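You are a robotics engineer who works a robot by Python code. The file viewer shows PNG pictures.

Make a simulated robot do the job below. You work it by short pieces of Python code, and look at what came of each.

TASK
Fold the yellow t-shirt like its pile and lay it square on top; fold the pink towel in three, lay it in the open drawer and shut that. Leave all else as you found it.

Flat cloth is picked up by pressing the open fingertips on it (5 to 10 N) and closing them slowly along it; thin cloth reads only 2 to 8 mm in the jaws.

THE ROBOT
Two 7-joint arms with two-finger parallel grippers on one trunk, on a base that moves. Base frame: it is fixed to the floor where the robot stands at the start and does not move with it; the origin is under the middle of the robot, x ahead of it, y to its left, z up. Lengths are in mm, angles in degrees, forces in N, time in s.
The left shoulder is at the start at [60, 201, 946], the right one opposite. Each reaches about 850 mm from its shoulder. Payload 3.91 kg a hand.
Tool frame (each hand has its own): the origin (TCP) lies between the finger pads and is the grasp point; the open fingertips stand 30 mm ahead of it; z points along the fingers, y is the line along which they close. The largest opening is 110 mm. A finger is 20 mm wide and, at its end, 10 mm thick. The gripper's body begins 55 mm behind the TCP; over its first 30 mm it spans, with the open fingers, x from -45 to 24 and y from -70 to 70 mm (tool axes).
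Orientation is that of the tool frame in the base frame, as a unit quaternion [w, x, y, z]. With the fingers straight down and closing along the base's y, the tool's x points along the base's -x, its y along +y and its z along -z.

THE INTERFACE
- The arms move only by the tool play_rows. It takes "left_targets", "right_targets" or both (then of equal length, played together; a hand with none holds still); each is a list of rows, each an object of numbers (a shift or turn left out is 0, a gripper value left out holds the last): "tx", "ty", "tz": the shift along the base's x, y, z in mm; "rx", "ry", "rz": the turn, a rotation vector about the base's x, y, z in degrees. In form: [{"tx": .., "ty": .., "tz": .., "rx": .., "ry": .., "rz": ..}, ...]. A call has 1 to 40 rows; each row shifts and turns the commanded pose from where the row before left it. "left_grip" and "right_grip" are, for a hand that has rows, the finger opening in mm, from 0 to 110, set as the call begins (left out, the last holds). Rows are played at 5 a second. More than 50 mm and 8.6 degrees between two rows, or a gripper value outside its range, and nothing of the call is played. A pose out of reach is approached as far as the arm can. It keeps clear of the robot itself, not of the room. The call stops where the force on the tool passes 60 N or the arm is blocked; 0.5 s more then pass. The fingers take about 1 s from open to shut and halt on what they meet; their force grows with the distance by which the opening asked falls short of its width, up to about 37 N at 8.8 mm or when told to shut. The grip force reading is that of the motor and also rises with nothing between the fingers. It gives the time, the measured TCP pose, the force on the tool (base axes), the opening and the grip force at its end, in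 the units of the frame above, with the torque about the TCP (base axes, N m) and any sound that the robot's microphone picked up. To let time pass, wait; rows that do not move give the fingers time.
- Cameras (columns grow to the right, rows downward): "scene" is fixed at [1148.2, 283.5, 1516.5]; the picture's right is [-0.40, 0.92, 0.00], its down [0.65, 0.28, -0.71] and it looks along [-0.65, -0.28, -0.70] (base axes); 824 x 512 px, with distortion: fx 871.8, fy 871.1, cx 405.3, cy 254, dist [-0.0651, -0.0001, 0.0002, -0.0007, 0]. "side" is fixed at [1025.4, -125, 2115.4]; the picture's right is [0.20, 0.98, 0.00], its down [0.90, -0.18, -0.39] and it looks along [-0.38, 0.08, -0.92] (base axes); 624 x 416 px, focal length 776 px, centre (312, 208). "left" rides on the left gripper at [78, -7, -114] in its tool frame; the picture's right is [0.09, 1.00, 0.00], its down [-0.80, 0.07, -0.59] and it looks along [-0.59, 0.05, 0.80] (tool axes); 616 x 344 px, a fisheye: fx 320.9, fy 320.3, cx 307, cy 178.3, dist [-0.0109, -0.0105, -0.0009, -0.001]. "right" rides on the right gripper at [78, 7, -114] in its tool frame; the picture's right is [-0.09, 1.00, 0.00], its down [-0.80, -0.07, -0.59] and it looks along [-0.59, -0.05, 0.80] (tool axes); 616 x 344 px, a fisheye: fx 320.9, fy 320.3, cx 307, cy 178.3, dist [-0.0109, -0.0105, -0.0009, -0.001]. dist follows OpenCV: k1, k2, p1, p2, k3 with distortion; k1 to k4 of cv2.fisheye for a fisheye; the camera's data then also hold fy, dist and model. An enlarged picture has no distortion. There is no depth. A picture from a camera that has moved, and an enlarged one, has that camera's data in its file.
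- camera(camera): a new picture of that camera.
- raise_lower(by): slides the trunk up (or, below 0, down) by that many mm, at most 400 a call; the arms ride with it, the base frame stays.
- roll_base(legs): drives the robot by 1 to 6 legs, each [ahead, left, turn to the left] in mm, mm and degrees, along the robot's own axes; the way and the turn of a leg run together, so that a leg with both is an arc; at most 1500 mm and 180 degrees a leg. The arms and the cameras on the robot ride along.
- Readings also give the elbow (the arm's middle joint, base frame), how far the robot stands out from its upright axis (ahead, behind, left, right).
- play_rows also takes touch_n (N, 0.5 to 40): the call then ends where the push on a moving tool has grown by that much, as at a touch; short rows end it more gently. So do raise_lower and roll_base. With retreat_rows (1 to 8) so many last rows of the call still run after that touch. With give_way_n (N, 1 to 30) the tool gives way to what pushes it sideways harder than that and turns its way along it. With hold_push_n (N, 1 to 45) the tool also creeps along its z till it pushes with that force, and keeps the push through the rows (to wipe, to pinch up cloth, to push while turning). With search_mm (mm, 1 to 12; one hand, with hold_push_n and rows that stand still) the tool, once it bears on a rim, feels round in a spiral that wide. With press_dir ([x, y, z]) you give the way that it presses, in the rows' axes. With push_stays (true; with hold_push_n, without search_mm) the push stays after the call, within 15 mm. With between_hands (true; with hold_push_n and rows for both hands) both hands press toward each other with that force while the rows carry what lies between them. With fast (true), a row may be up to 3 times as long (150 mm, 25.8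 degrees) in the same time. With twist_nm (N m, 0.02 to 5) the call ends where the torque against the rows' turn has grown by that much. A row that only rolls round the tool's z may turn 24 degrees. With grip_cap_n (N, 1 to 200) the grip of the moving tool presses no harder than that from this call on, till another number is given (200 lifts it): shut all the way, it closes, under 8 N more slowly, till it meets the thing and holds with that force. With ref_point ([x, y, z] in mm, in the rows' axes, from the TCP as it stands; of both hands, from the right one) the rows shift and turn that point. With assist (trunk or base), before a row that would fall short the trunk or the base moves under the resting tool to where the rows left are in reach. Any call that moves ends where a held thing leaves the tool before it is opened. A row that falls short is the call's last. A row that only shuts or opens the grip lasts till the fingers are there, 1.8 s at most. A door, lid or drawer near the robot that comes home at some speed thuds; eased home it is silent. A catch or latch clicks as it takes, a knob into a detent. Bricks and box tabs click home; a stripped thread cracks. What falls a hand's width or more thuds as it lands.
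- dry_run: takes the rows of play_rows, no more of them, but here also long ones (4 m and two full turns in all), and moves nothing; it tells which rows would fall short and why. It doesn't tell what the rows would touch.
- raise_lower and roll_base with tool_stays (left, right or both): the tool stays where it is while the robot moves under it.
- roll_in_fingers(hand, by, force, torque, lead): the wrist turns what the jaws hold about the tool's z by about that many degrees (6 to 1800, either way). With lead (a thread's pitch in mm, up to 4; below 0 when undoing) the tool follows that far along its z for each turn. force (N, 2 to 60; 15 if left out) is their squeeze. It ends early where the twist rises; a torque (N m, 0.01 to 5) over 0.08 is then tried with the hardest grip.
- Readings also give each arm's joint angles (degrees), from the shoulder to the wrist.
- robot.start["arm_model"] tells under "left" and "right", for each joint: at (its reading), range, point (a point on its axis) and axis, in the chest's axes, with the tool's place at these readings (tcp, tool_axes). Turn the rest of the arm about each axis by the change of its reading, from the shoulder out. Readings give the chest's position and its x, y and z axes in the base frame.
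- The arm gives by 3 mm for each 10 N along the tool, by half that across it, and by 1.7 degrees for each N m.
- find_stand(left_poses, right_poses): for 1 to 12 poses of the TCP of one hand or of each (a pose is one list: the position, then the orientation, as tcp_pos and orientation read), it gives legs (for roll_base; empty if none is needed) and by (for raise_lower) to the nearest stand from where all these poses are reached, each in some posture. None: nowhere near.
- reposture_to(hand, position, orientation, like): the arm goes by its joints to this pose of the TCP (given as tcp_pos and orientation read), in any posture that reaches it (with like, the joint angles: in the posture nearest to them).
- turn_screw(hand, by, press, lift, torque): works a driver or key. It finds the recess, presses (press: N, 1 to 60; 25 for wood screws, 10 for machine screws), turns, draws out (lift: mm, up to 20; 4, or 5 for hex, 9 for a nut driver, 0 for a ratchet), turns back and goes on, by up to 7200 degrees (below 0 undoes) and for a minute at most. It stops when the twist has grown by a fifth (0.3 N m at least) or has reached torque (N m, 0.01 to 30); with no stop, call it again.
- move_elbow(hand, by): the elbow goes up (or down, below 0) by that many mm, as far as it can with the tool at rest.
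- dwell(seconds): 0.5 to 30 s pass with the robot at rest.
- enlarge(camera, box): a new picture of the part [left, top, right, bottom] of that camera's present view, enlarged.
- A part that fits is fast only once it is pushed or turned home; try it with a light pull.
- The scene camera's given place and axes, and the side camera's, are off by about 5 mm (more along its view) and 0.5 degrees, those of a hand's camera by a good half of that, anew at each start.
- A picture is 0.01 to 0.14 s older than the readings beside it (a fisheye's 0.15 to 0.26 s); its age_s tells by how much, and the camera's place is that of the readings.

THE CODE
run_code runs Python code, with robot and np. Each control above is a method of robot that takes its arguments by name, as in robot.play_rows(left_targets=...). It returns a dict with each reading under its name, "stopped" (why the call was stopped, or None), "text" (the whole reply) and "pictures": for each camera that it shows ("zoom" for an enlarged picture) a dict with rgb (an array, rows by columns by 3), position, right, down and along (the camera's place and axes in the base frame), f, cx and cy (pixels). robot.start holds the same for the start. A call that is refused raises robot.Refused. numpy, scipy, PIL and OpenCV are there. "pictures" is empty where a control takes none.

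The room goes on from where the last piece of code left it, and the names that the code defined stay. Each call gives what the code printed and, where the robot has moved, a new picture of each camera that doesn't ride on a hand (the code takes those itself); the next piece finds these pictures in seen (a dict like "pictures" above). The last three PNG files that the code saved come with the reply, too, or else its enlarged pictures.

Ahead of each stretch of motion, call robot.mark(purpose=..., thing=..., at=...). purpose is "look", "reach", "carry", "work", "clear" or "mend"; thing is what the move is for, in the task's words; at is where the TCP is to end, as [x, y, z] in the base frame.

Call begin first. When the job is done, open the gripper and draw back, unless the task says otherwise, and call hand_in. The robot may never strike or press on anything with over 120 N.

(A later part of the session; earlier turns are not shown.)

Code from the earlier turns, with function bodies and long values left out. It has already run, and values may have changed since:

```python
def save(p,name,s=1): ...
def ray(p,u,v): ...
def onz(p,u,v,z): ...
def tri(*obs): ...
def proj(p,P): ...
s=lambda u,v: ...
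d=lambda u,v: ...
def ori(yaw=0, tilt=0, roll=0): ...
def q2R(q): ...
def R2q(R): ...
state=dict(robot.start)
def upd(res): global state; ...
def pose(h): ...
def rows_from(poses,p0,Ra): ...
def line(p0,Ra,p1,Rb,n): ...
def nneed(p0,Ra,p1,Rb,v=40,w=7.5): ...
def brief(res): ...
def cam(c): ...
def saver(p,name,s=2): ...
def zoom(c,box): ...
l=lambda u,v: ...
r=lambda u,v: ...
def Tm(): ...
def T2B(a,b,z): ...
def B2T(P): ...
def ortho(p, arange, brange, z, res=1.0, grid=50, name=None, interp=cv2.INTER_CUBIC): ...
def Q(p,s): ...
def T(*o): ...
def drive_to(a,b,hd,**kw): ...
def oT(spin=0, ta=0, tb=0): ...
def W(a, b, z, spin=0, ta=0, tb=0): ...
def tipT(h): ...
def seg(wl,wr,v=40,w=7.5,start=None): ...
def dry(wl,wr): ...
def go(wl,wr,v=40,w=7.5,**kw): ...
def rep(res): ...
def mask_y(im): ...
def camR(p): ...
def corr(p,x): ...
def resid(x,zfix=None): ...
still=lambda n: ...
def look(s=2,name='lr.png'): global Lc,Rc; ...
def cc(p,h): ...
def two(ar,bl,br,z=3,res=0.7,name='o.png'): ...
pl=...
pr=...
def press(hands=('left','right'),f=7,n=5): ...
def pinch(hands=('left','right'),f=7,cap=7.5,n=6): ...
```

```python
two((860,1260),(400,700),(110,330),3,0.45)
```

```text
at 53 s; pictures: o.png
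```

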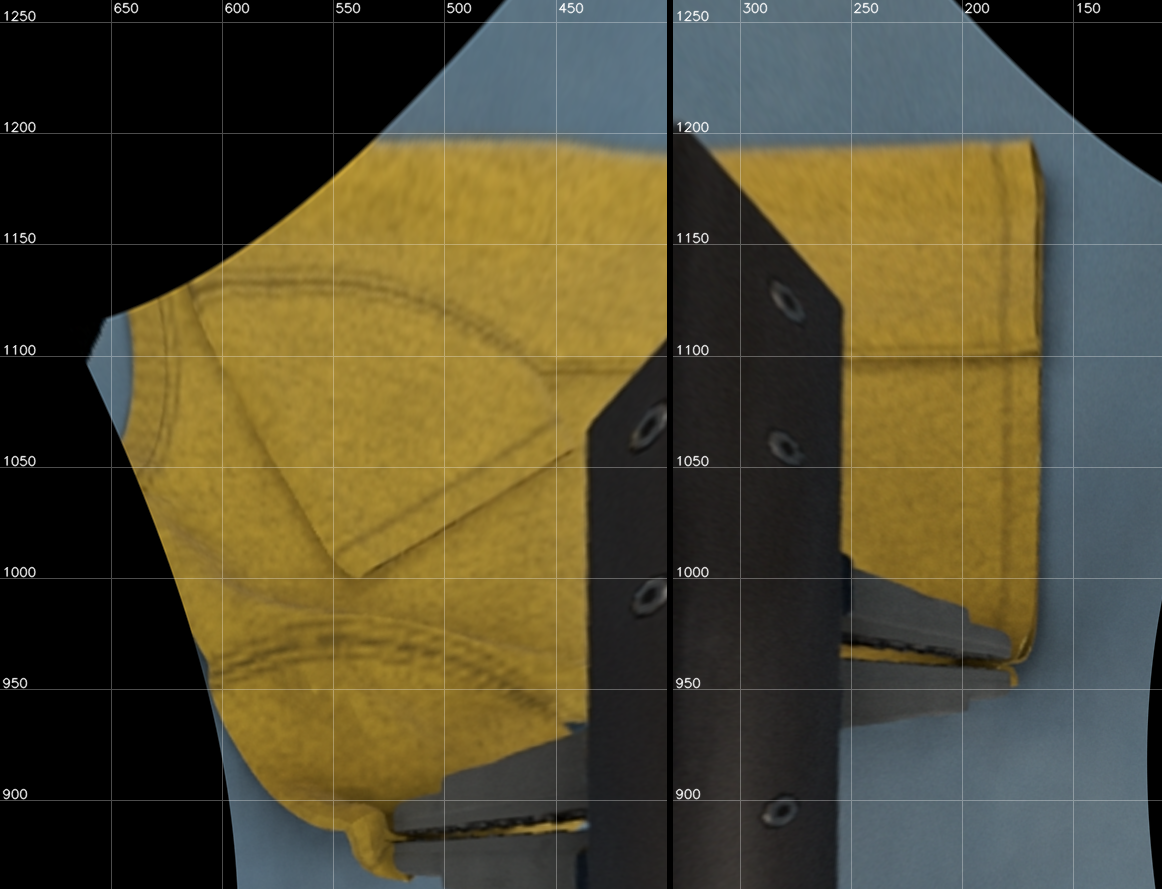

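```python
pl=[(903,533,85,-3),(946,533,118,-8),(1000,533,128,-12),(1060,533,106,-15),(1100,533,60,-15),(1113,533,22,-15)]
pr=[(972,181,33,-6),(988,181,44,-13),(1006,181,50,-20),(1021,181,46,-26),(1025,181,32,-30),(1022,181,17,-30)]
res=go([W(a,b,z,-90,t) for a,b,z,t in pl],[W(a,b,z,90,t) for a,b,z,t in pr],v=22)
look()
two((900,1260),(400,700),(110,330),5,0.45)
```

```text
stopped: None t 57.4
  left tip [1112.9  532.9   21.6] F [-0.2  0.3  0.1] open 2.3 g 8.7 J [  0  74   6  52 -25  73 -73]
  right tip [1021.6  180.9   17.2] F [ 0.5 -0.4 -0.2] open 4.0 g 12.1 J [ 10  70  11  63 -30  81 -74]
at 57 s; pictures: scene, side, lr.png, o.png
```

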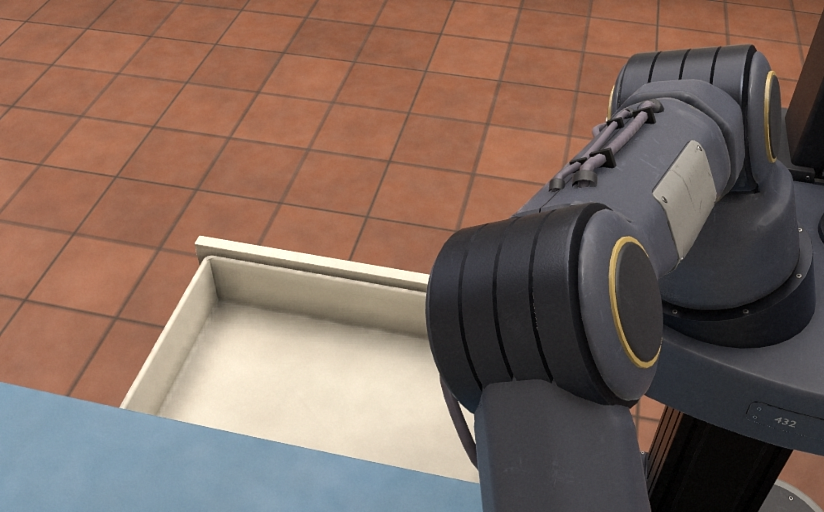

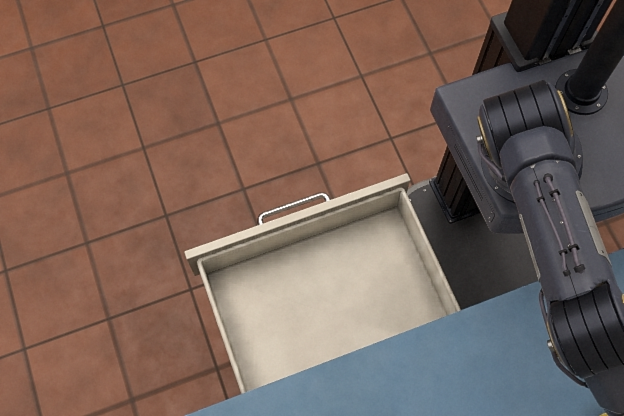

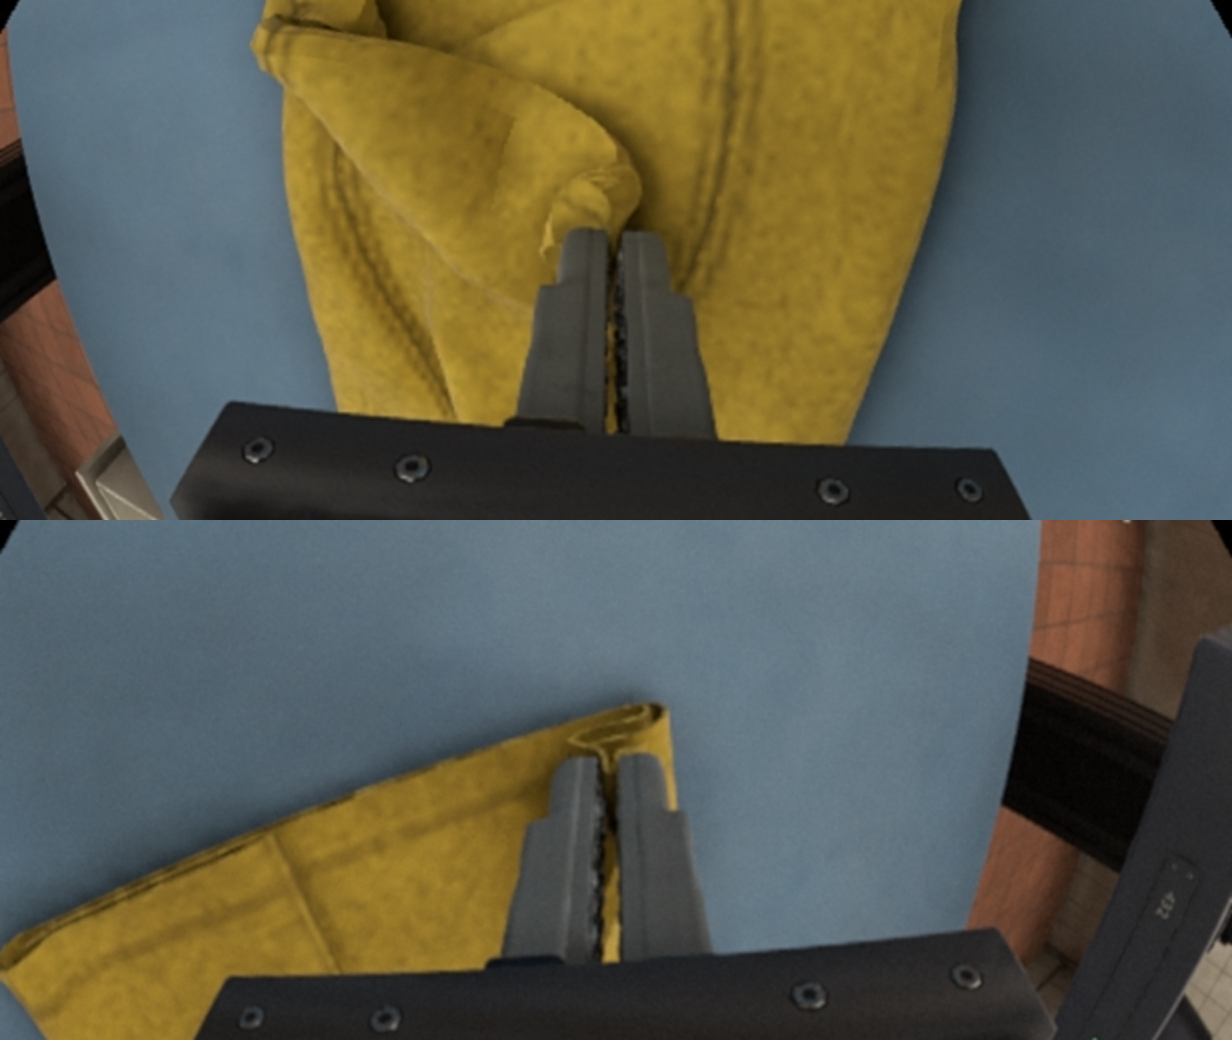

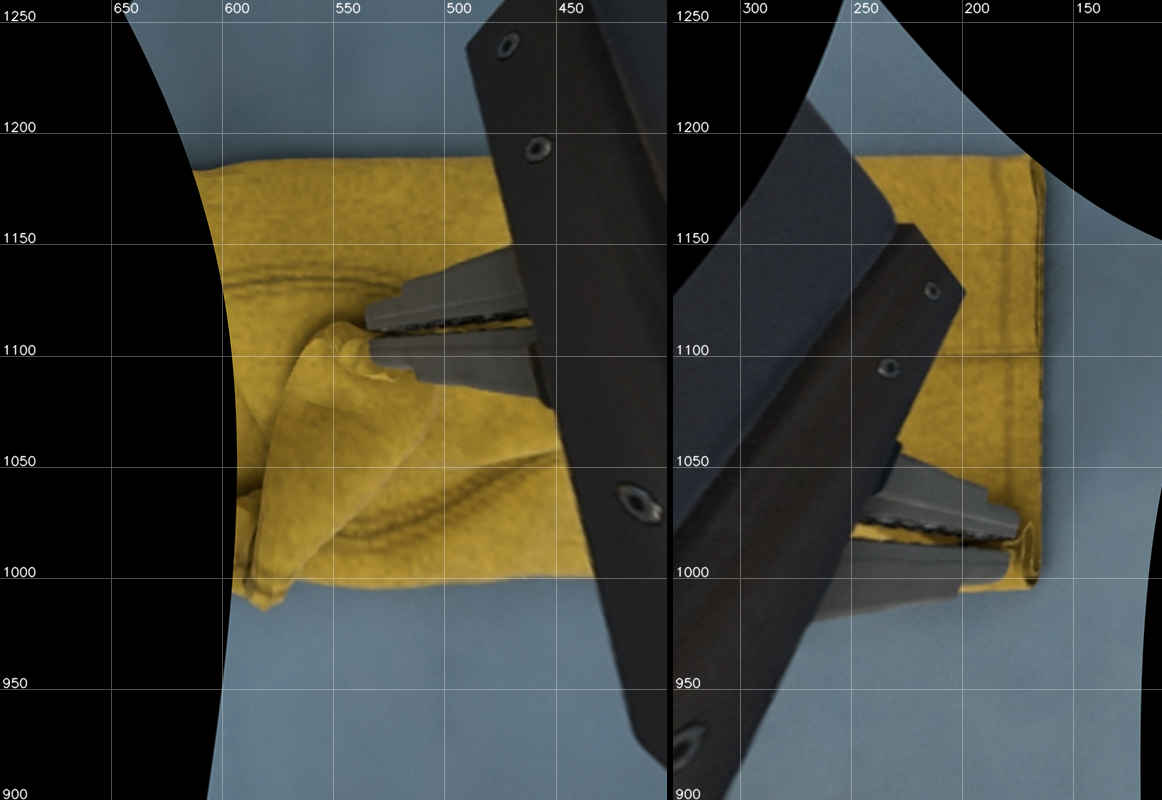

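```python
saver(zoom('left',[100,0,340,200]),'z1.png',2)
```

```text
at 57 s; pictures: z1.png
```

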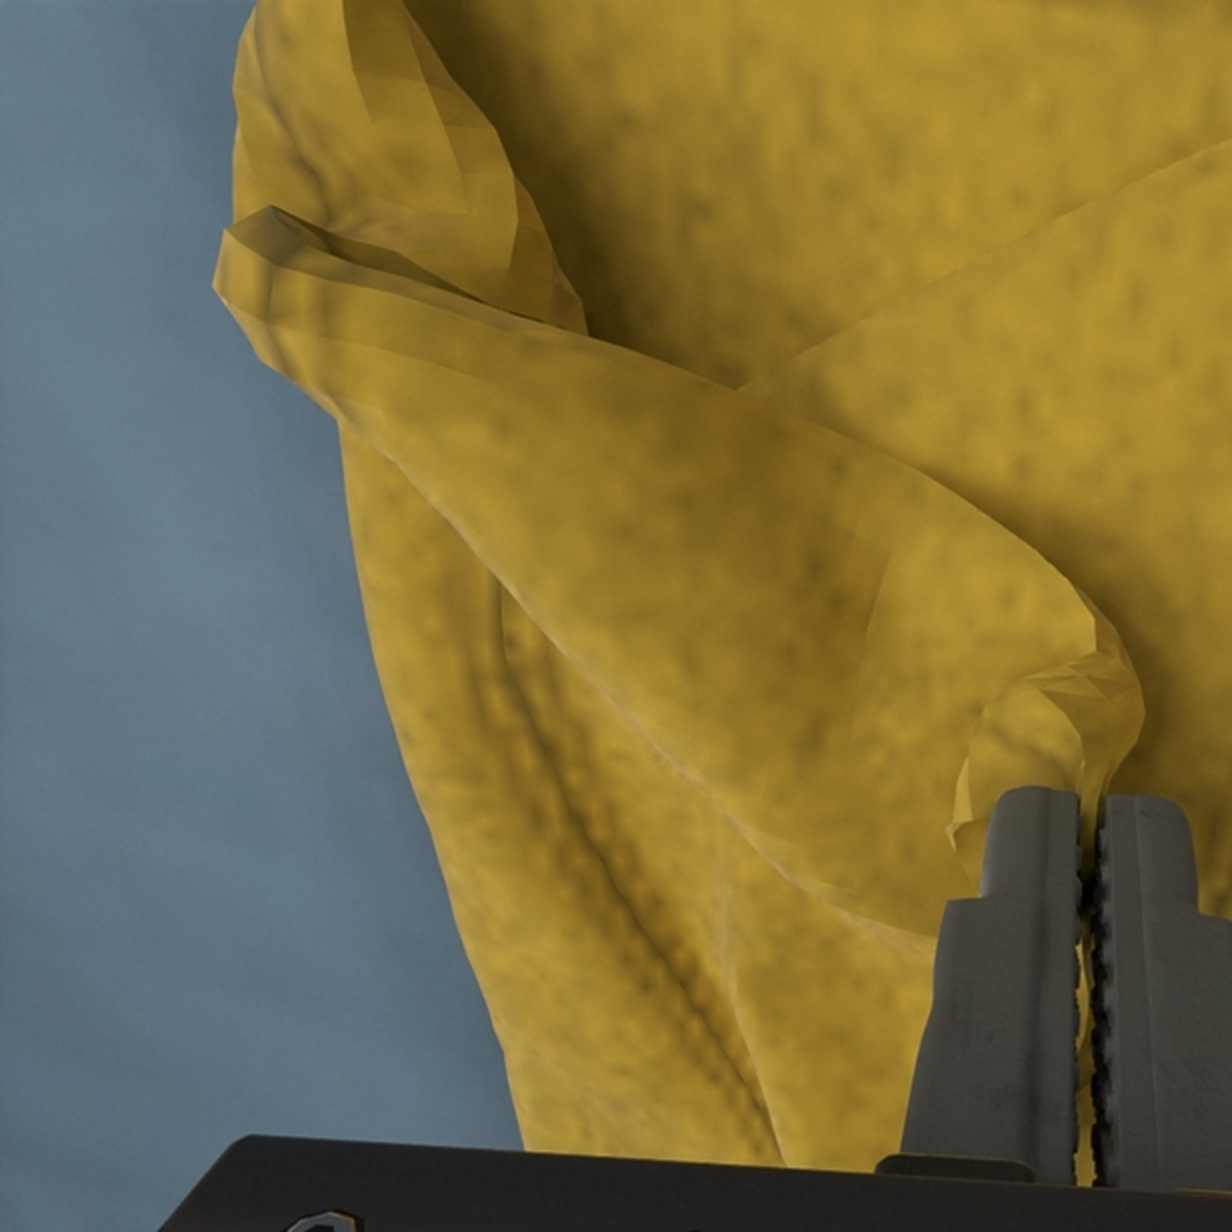

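```python
res=go([W(1135,537,38,-90,-11),W(1152,540,36,-90,-8)],None,v=12)
look()
two((900,1260),(400,700),(110,330),5,0.45)
```

```text
stopped: None t 58.8
  left tip [1152.4  539.8   35. ] F [ 0.1 -0.4 -0.2] open 2.3 g 8.8 J [ -1  74   6  47 -26  71 -75]
  right tip [1021.7  181.6   17.2] F [ 0.7  0.1 -0.2] open 4.0 g 11.7 J [ 10  70  11  63 -30  81 -74]
at 59 s; pictures: scene, side, lr.png, o.png
```

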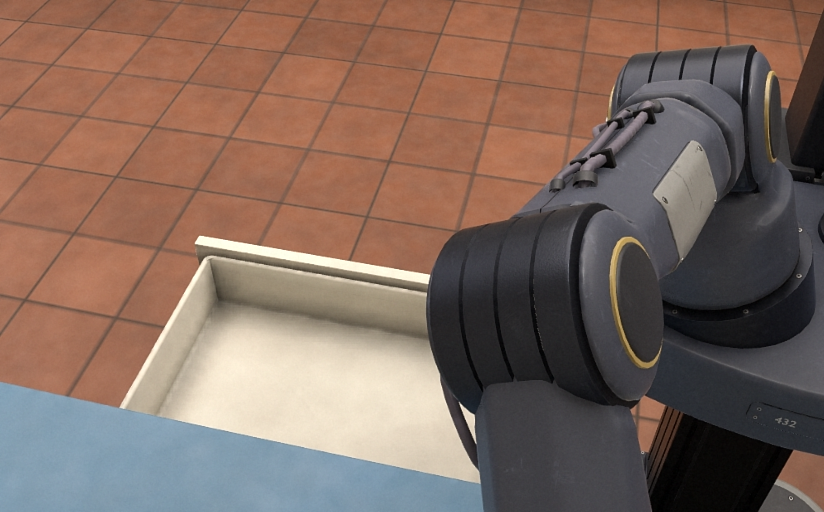

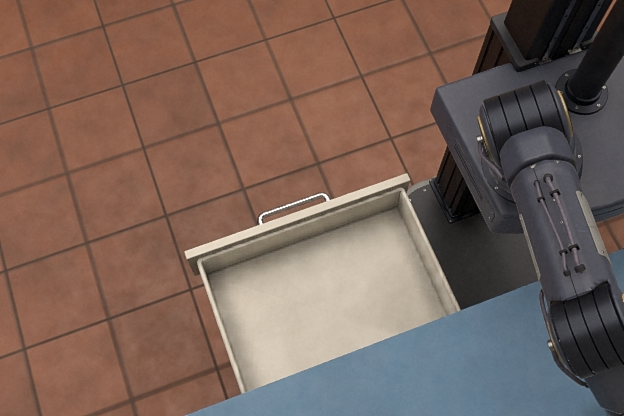

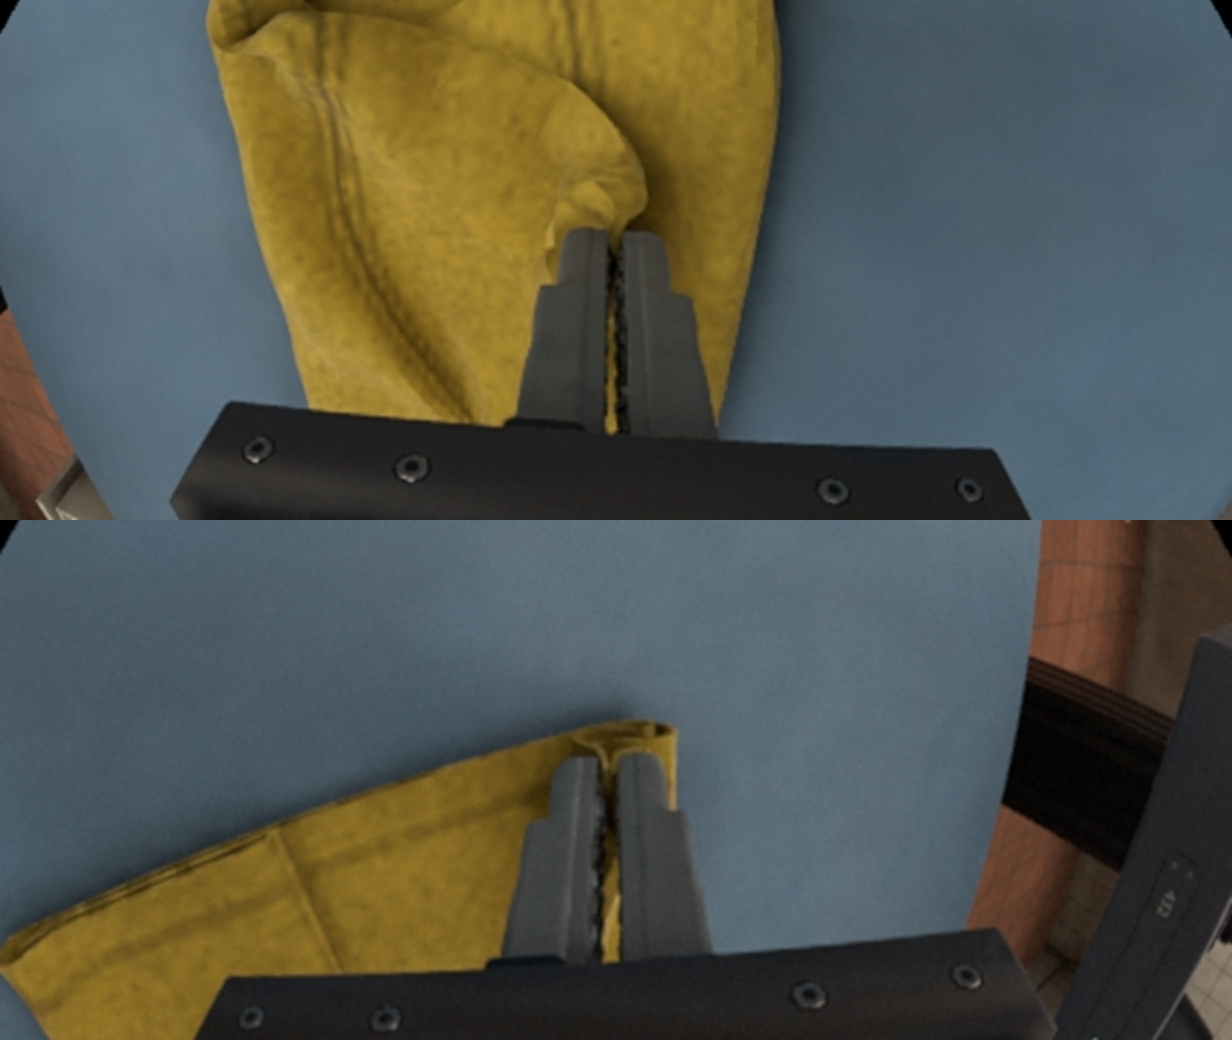

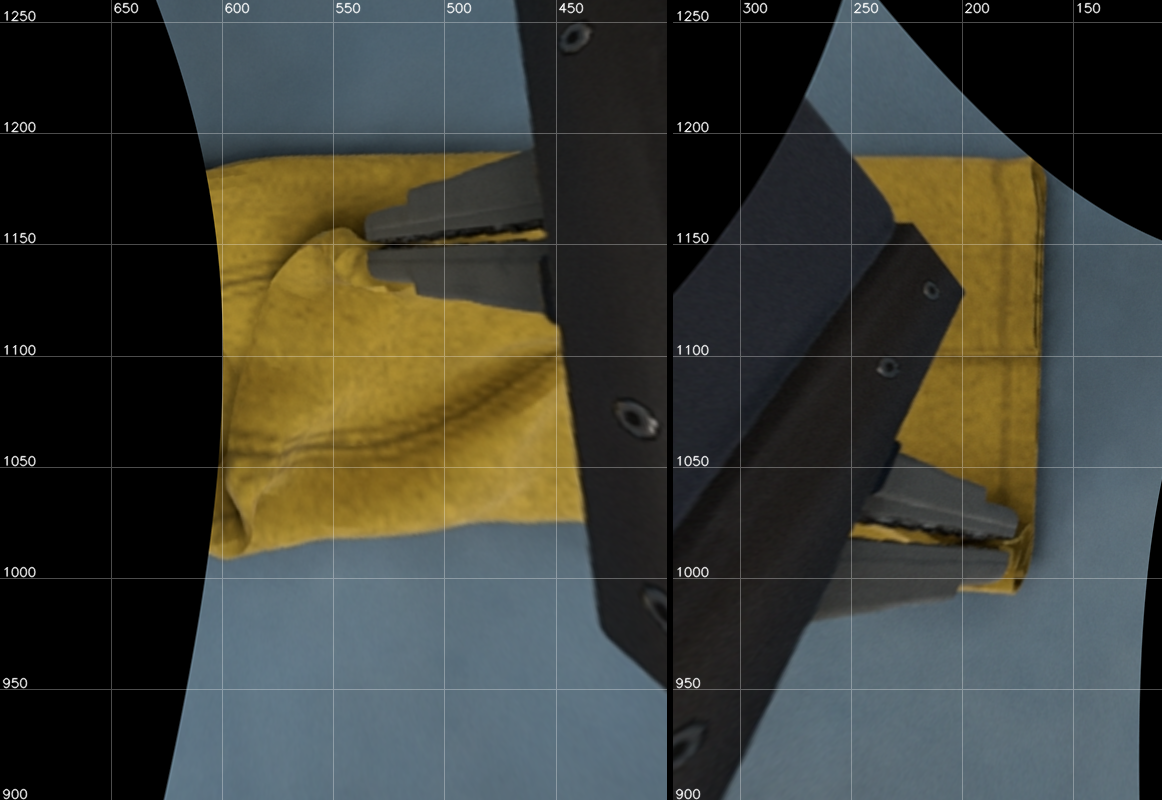

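```python
robot.mark(purpose='mend',thing='yellow t-shirt',at=[float(v) for v in W(1108,533,20,-90,-12)[0]])
res=go([W(1125,538,72,-90,-8),W(1085,535,103,-90,-8),W(1040,533,124,-90,-8)],None,v=20)
look()
two((900,1260),(400,700),(110,330),5,0.45)
```

```text
stopped: None t 61.1
  left tip [1039.1  533.5  124.9] F [ 0.4 -0.3 -0.1] open 2.3 g 8.6 J [ -4  48   6  84 -26  61 -65]
  right tip [1021.4  181.4   17.4] F [ 0.3 -0.2 -0.1] open 4.0 g 11.7 J [ 10  70  11  63 -30  81 -74]
at 62 s; pictures: scene, side, lr.png, o.png
```

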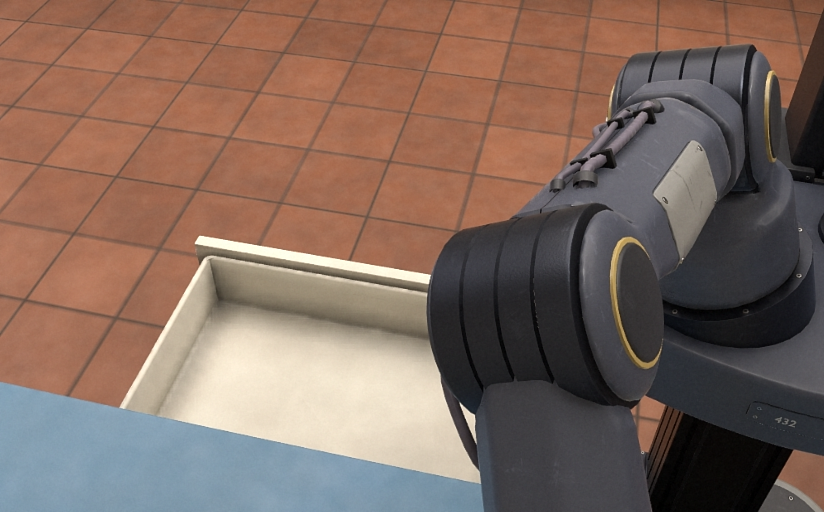

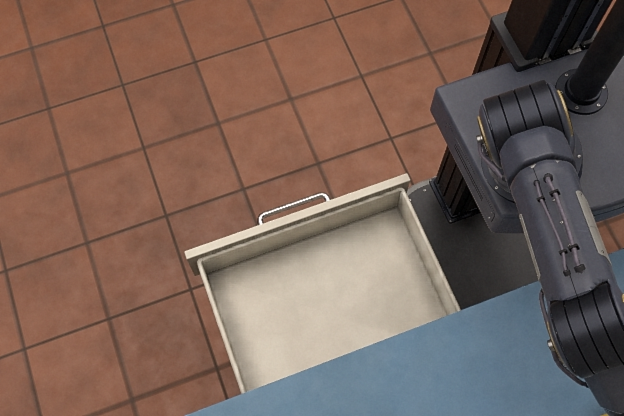

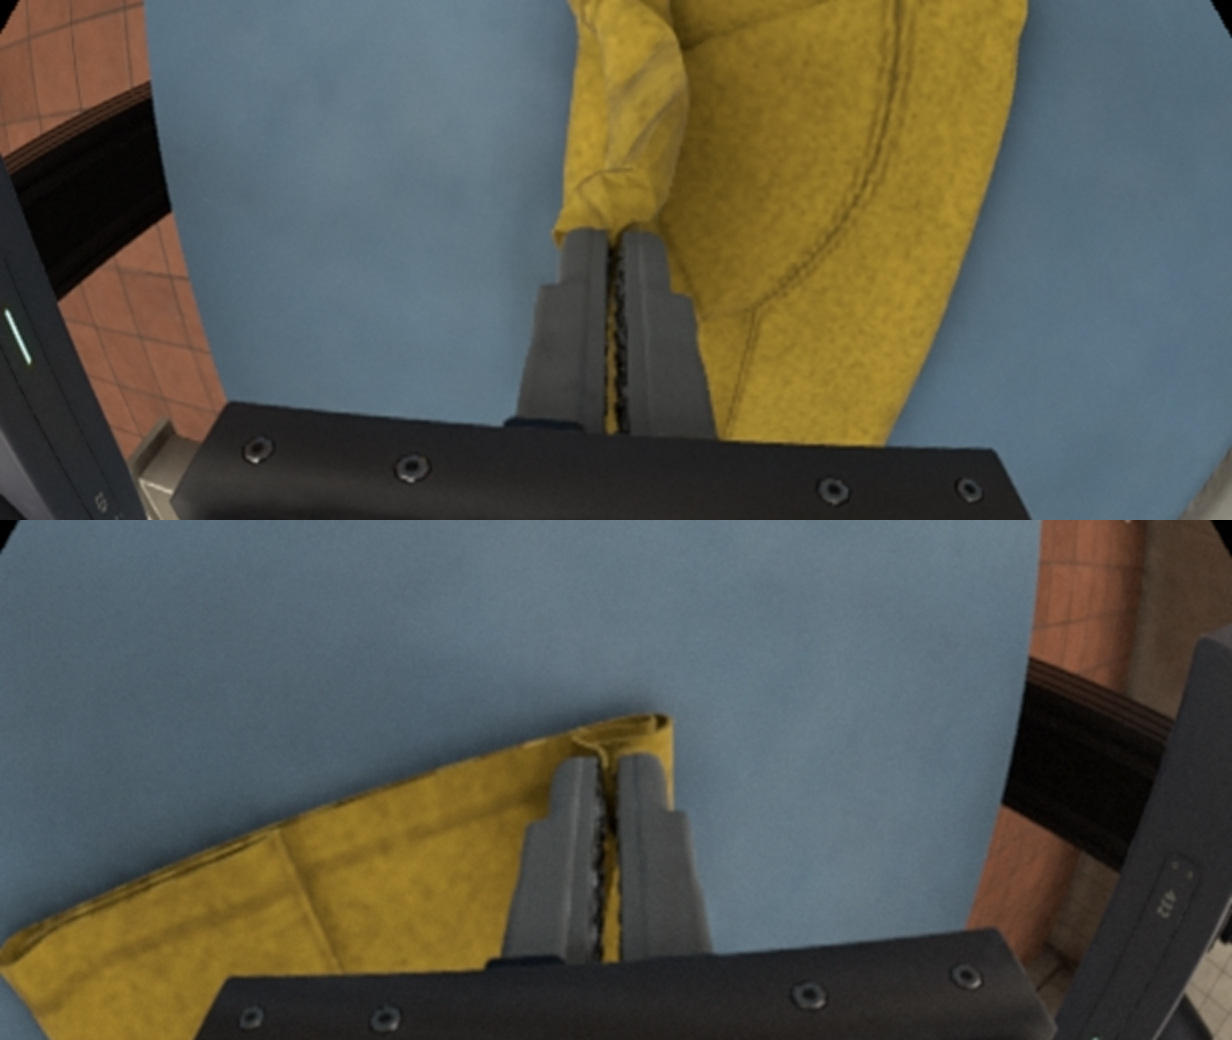

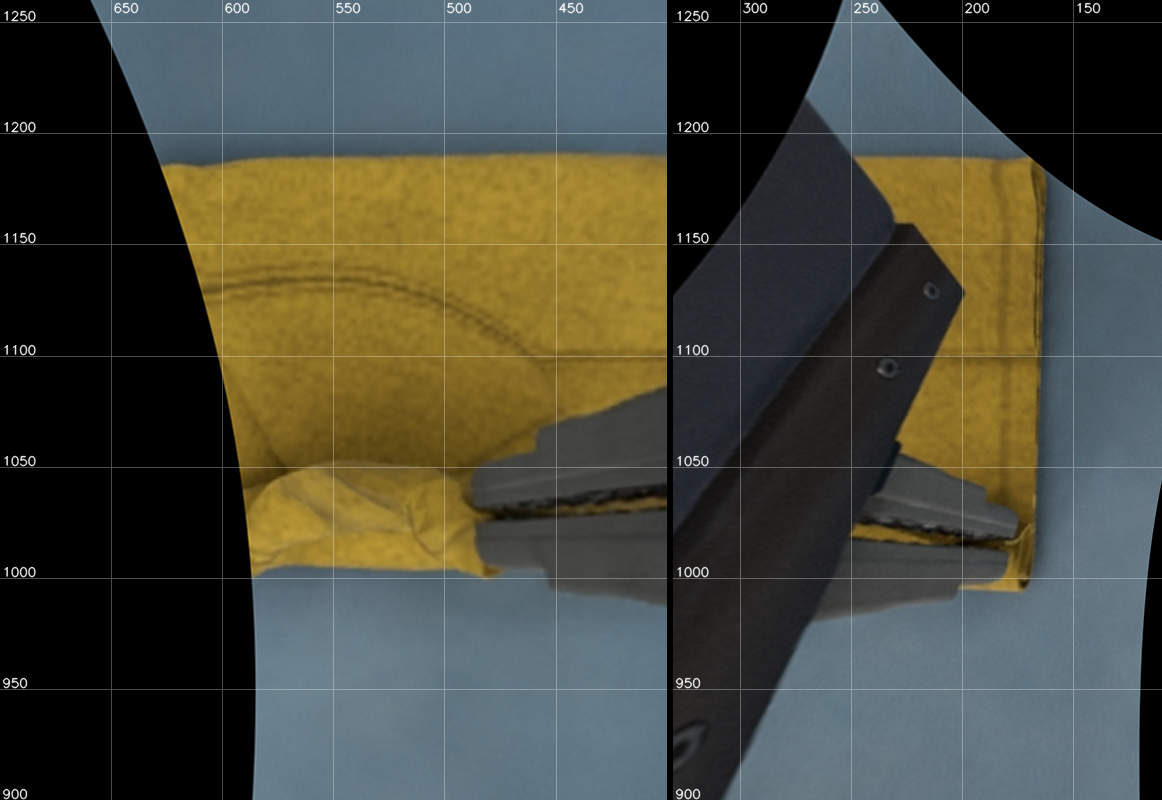

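```python
robot.mark(purpose='work',thing='yellow t-shirt',at=[float(v) for v in W(1112,523,22,-90,-14)[0]])
res=go([W(1072,527,98,-90,-10),W(1099,523,60,-90,-13),W(1112,522,22,-90,-15)],None,v=20)
look()
two((900,1260),(400,700),(110,330),5,0.45)
```

```text
stopped: None t 63.7
  left tip [1112.7  522.2   21.2] F [0.3 0.4 0. ] open 2.3 g 8.3 J [ -1  75   6  50 -25  74 -73]
  right tip [1021.7  181.4   17.1] F [ 0.3 -0.1 -0.1] open 4.0 g 12.3 J [ 10  70  11  63 -30  81 -74]
at 64 s; pictures: scene, side, lr.png, o.png
```

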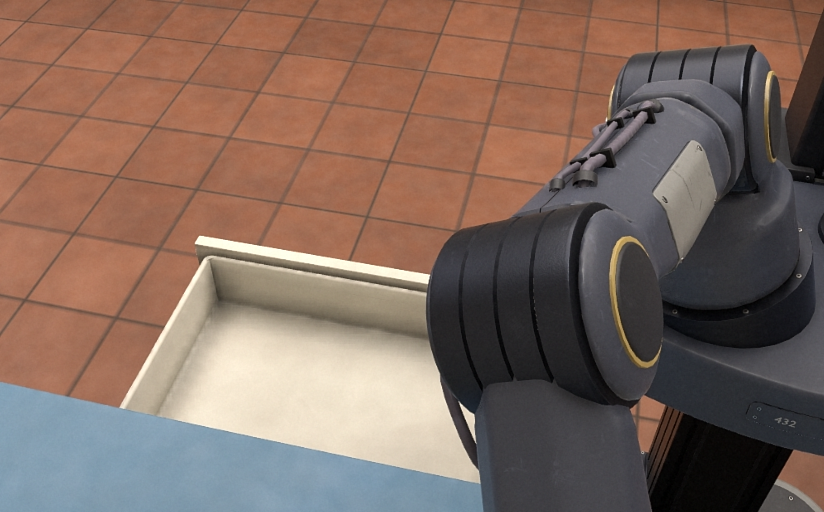

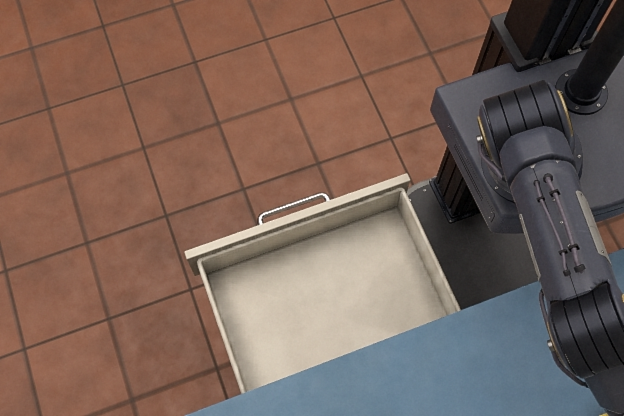

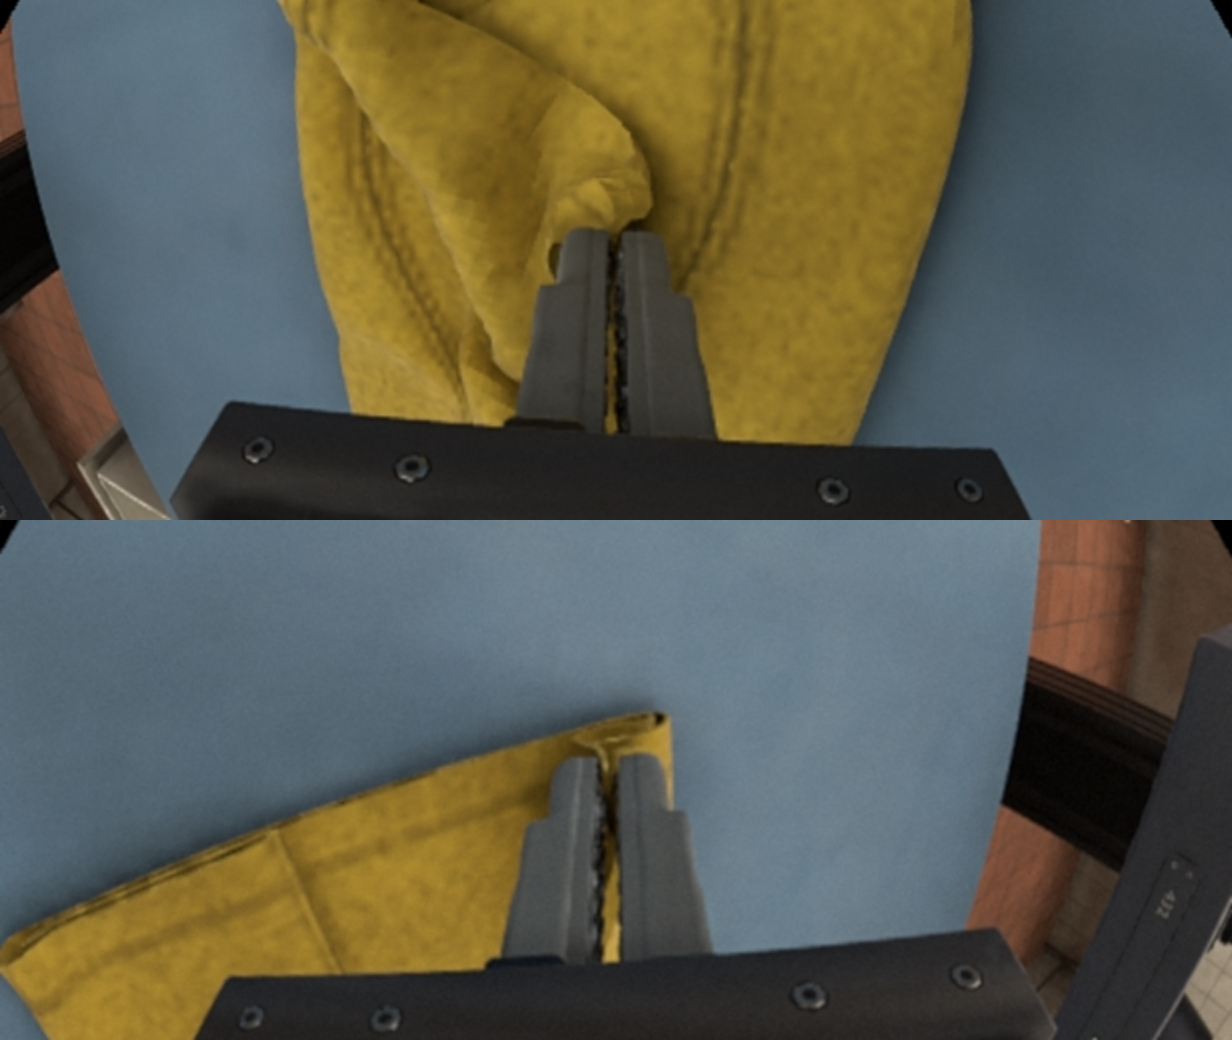

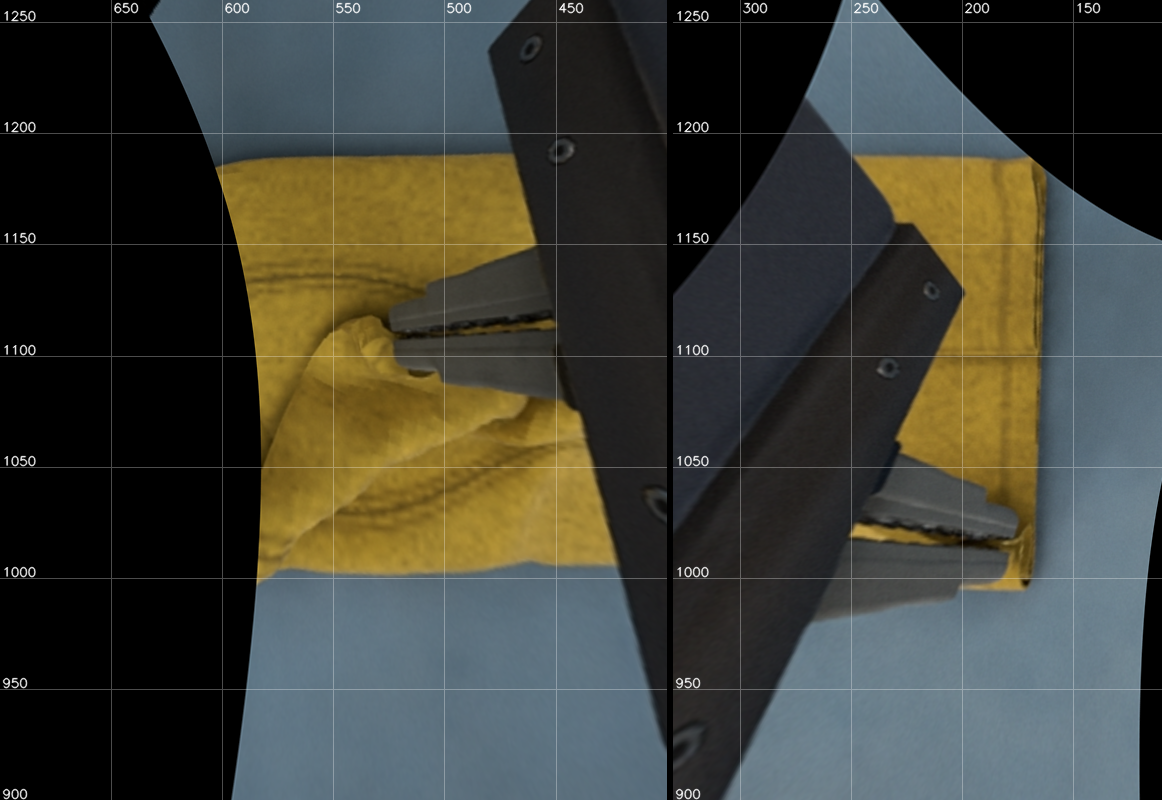

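```python
res=go([W(1131,531,20,-90,-13)],None,v=10)
robot.mark(purpose='clear',thing='yellow t-shirt',at=[float(v) for v in W(1150,560,90,-90)[0]])
res=go([W(1132,531,20,-90,-13),W(1133,531,20,-90,-13),W(1139,531,20,-90,-13),W(1150,531,21,-90,-12),W(1165,533,28,-90,-9),W(1168,540,55,-90,-5),W(1130,590,170,-90,0)],
       [W(1022,181,17,90,-30),W(1023,181,17,90,-30),W(1028,181,18,90,-30),W(1040,181,18,90,-29),W(1056,181,22,90,-26),W(1070,181,48,90,-20),W(1060,175,170,90,0)],left_grip=22,right_grip=22,grip_cap_n=200)
look()
two((900,1260),(350,700),(110,420),5,0.45)
```

```text
stopped: None t 64.8
  left tip [1131.1  531.2   20.5] F [0.4 0.  0.1] open 2.3 g 9.3 J [ -1  76   5  47 -25  74 -74]
  right tip [1021.6  181.4   17.2] F [ 0.3 -0.1 -0.1] open 4.0 g 12.9 J [ 10  70  11  63 -30  81 -74]
stopped: None t 67.8
  left tip [1129.9  589.4  168.9] F [0.  0.2 0.1] open 22.4 g 0.0 J [  0  50   6  67 -26  67 -75]
  right tip [1060.5  174.8  170. ] F [ 0.2 -0.1 -0.1] open 22.1 g 0.1 J [  7  40  14  86 -34  61 -68]
at 68 s; pictures: scene, side, lr.png, o.png
```

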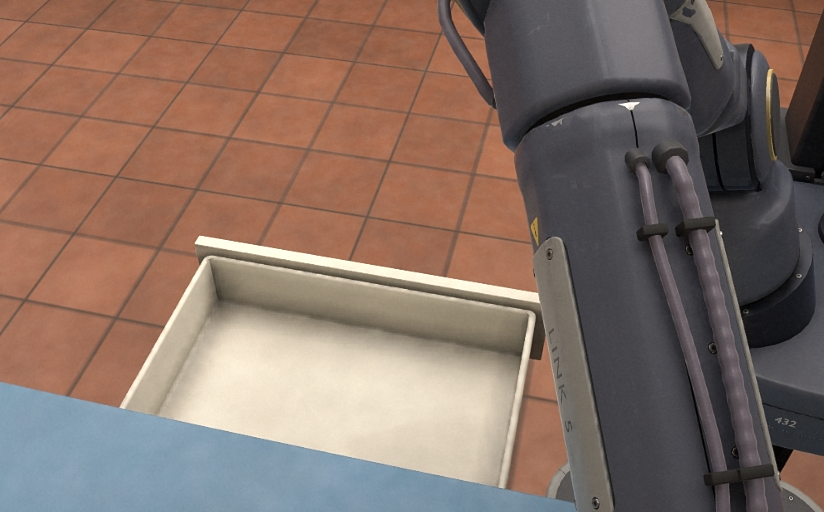

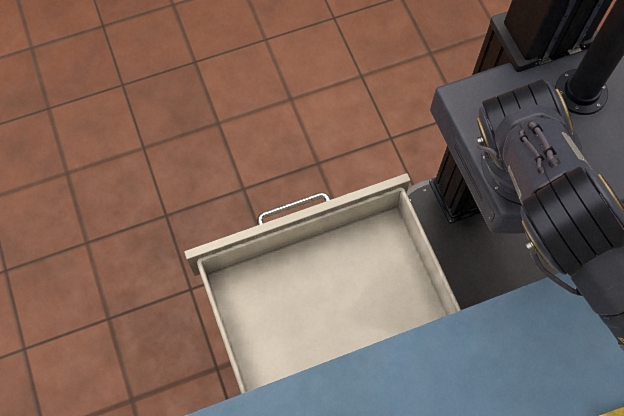

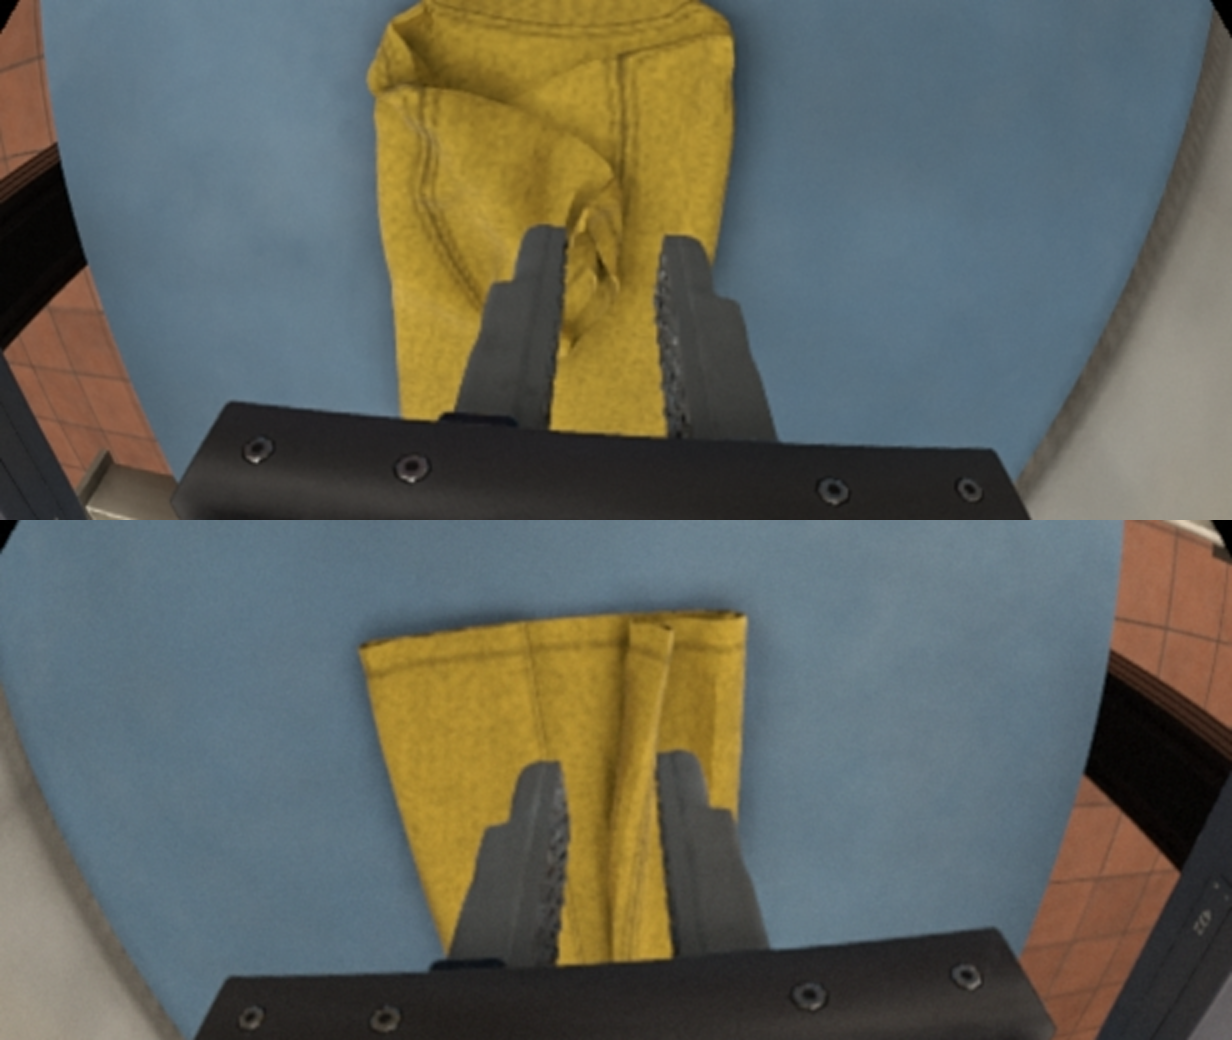

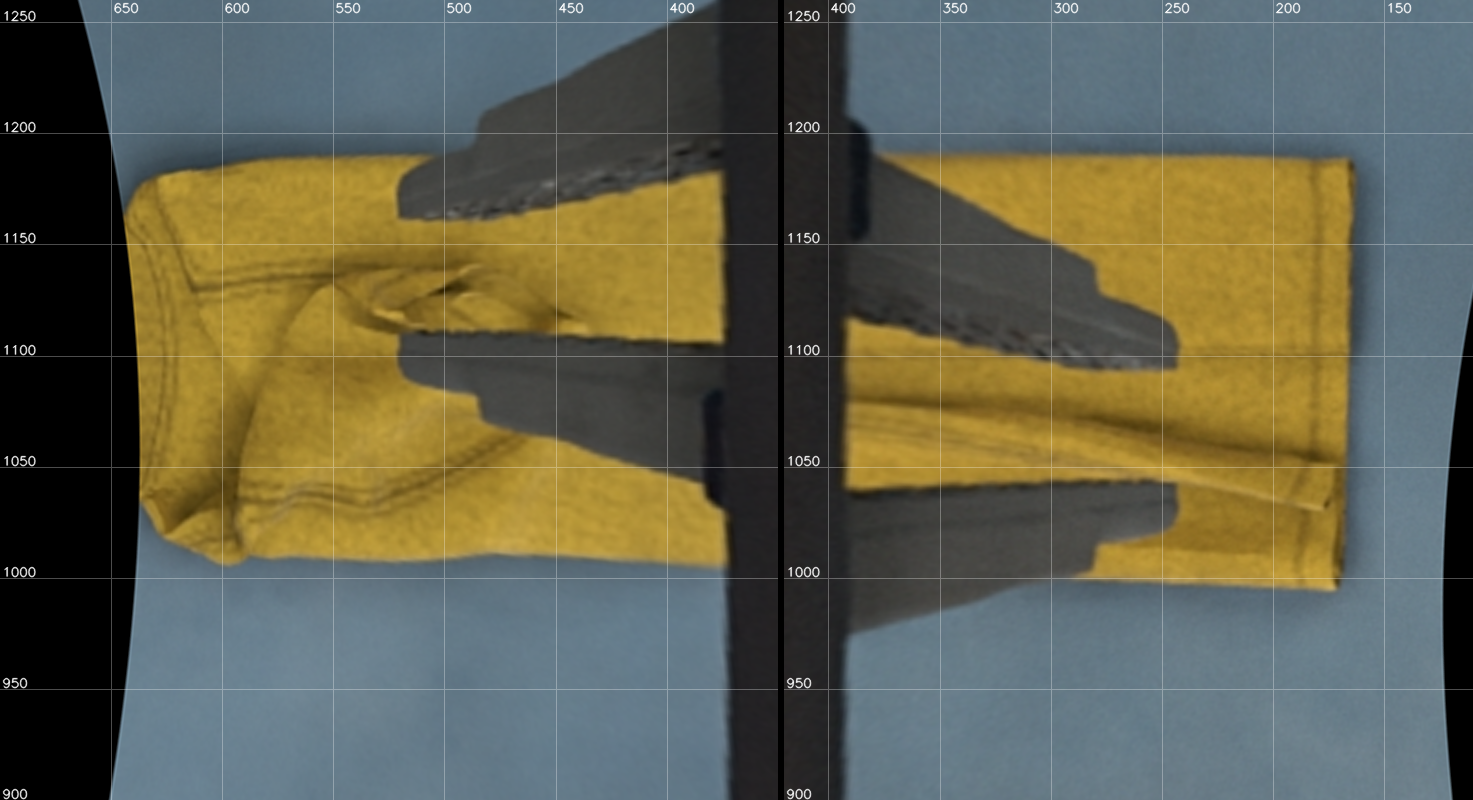

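```python
saver(zoom('left',[170,0,380,200]),'z1.png',2);saver(zoom('right',[270,30,400,160]),'z2.png',1.5)
```

```text
at 68 s; pictures: z1.png, z2.png
```

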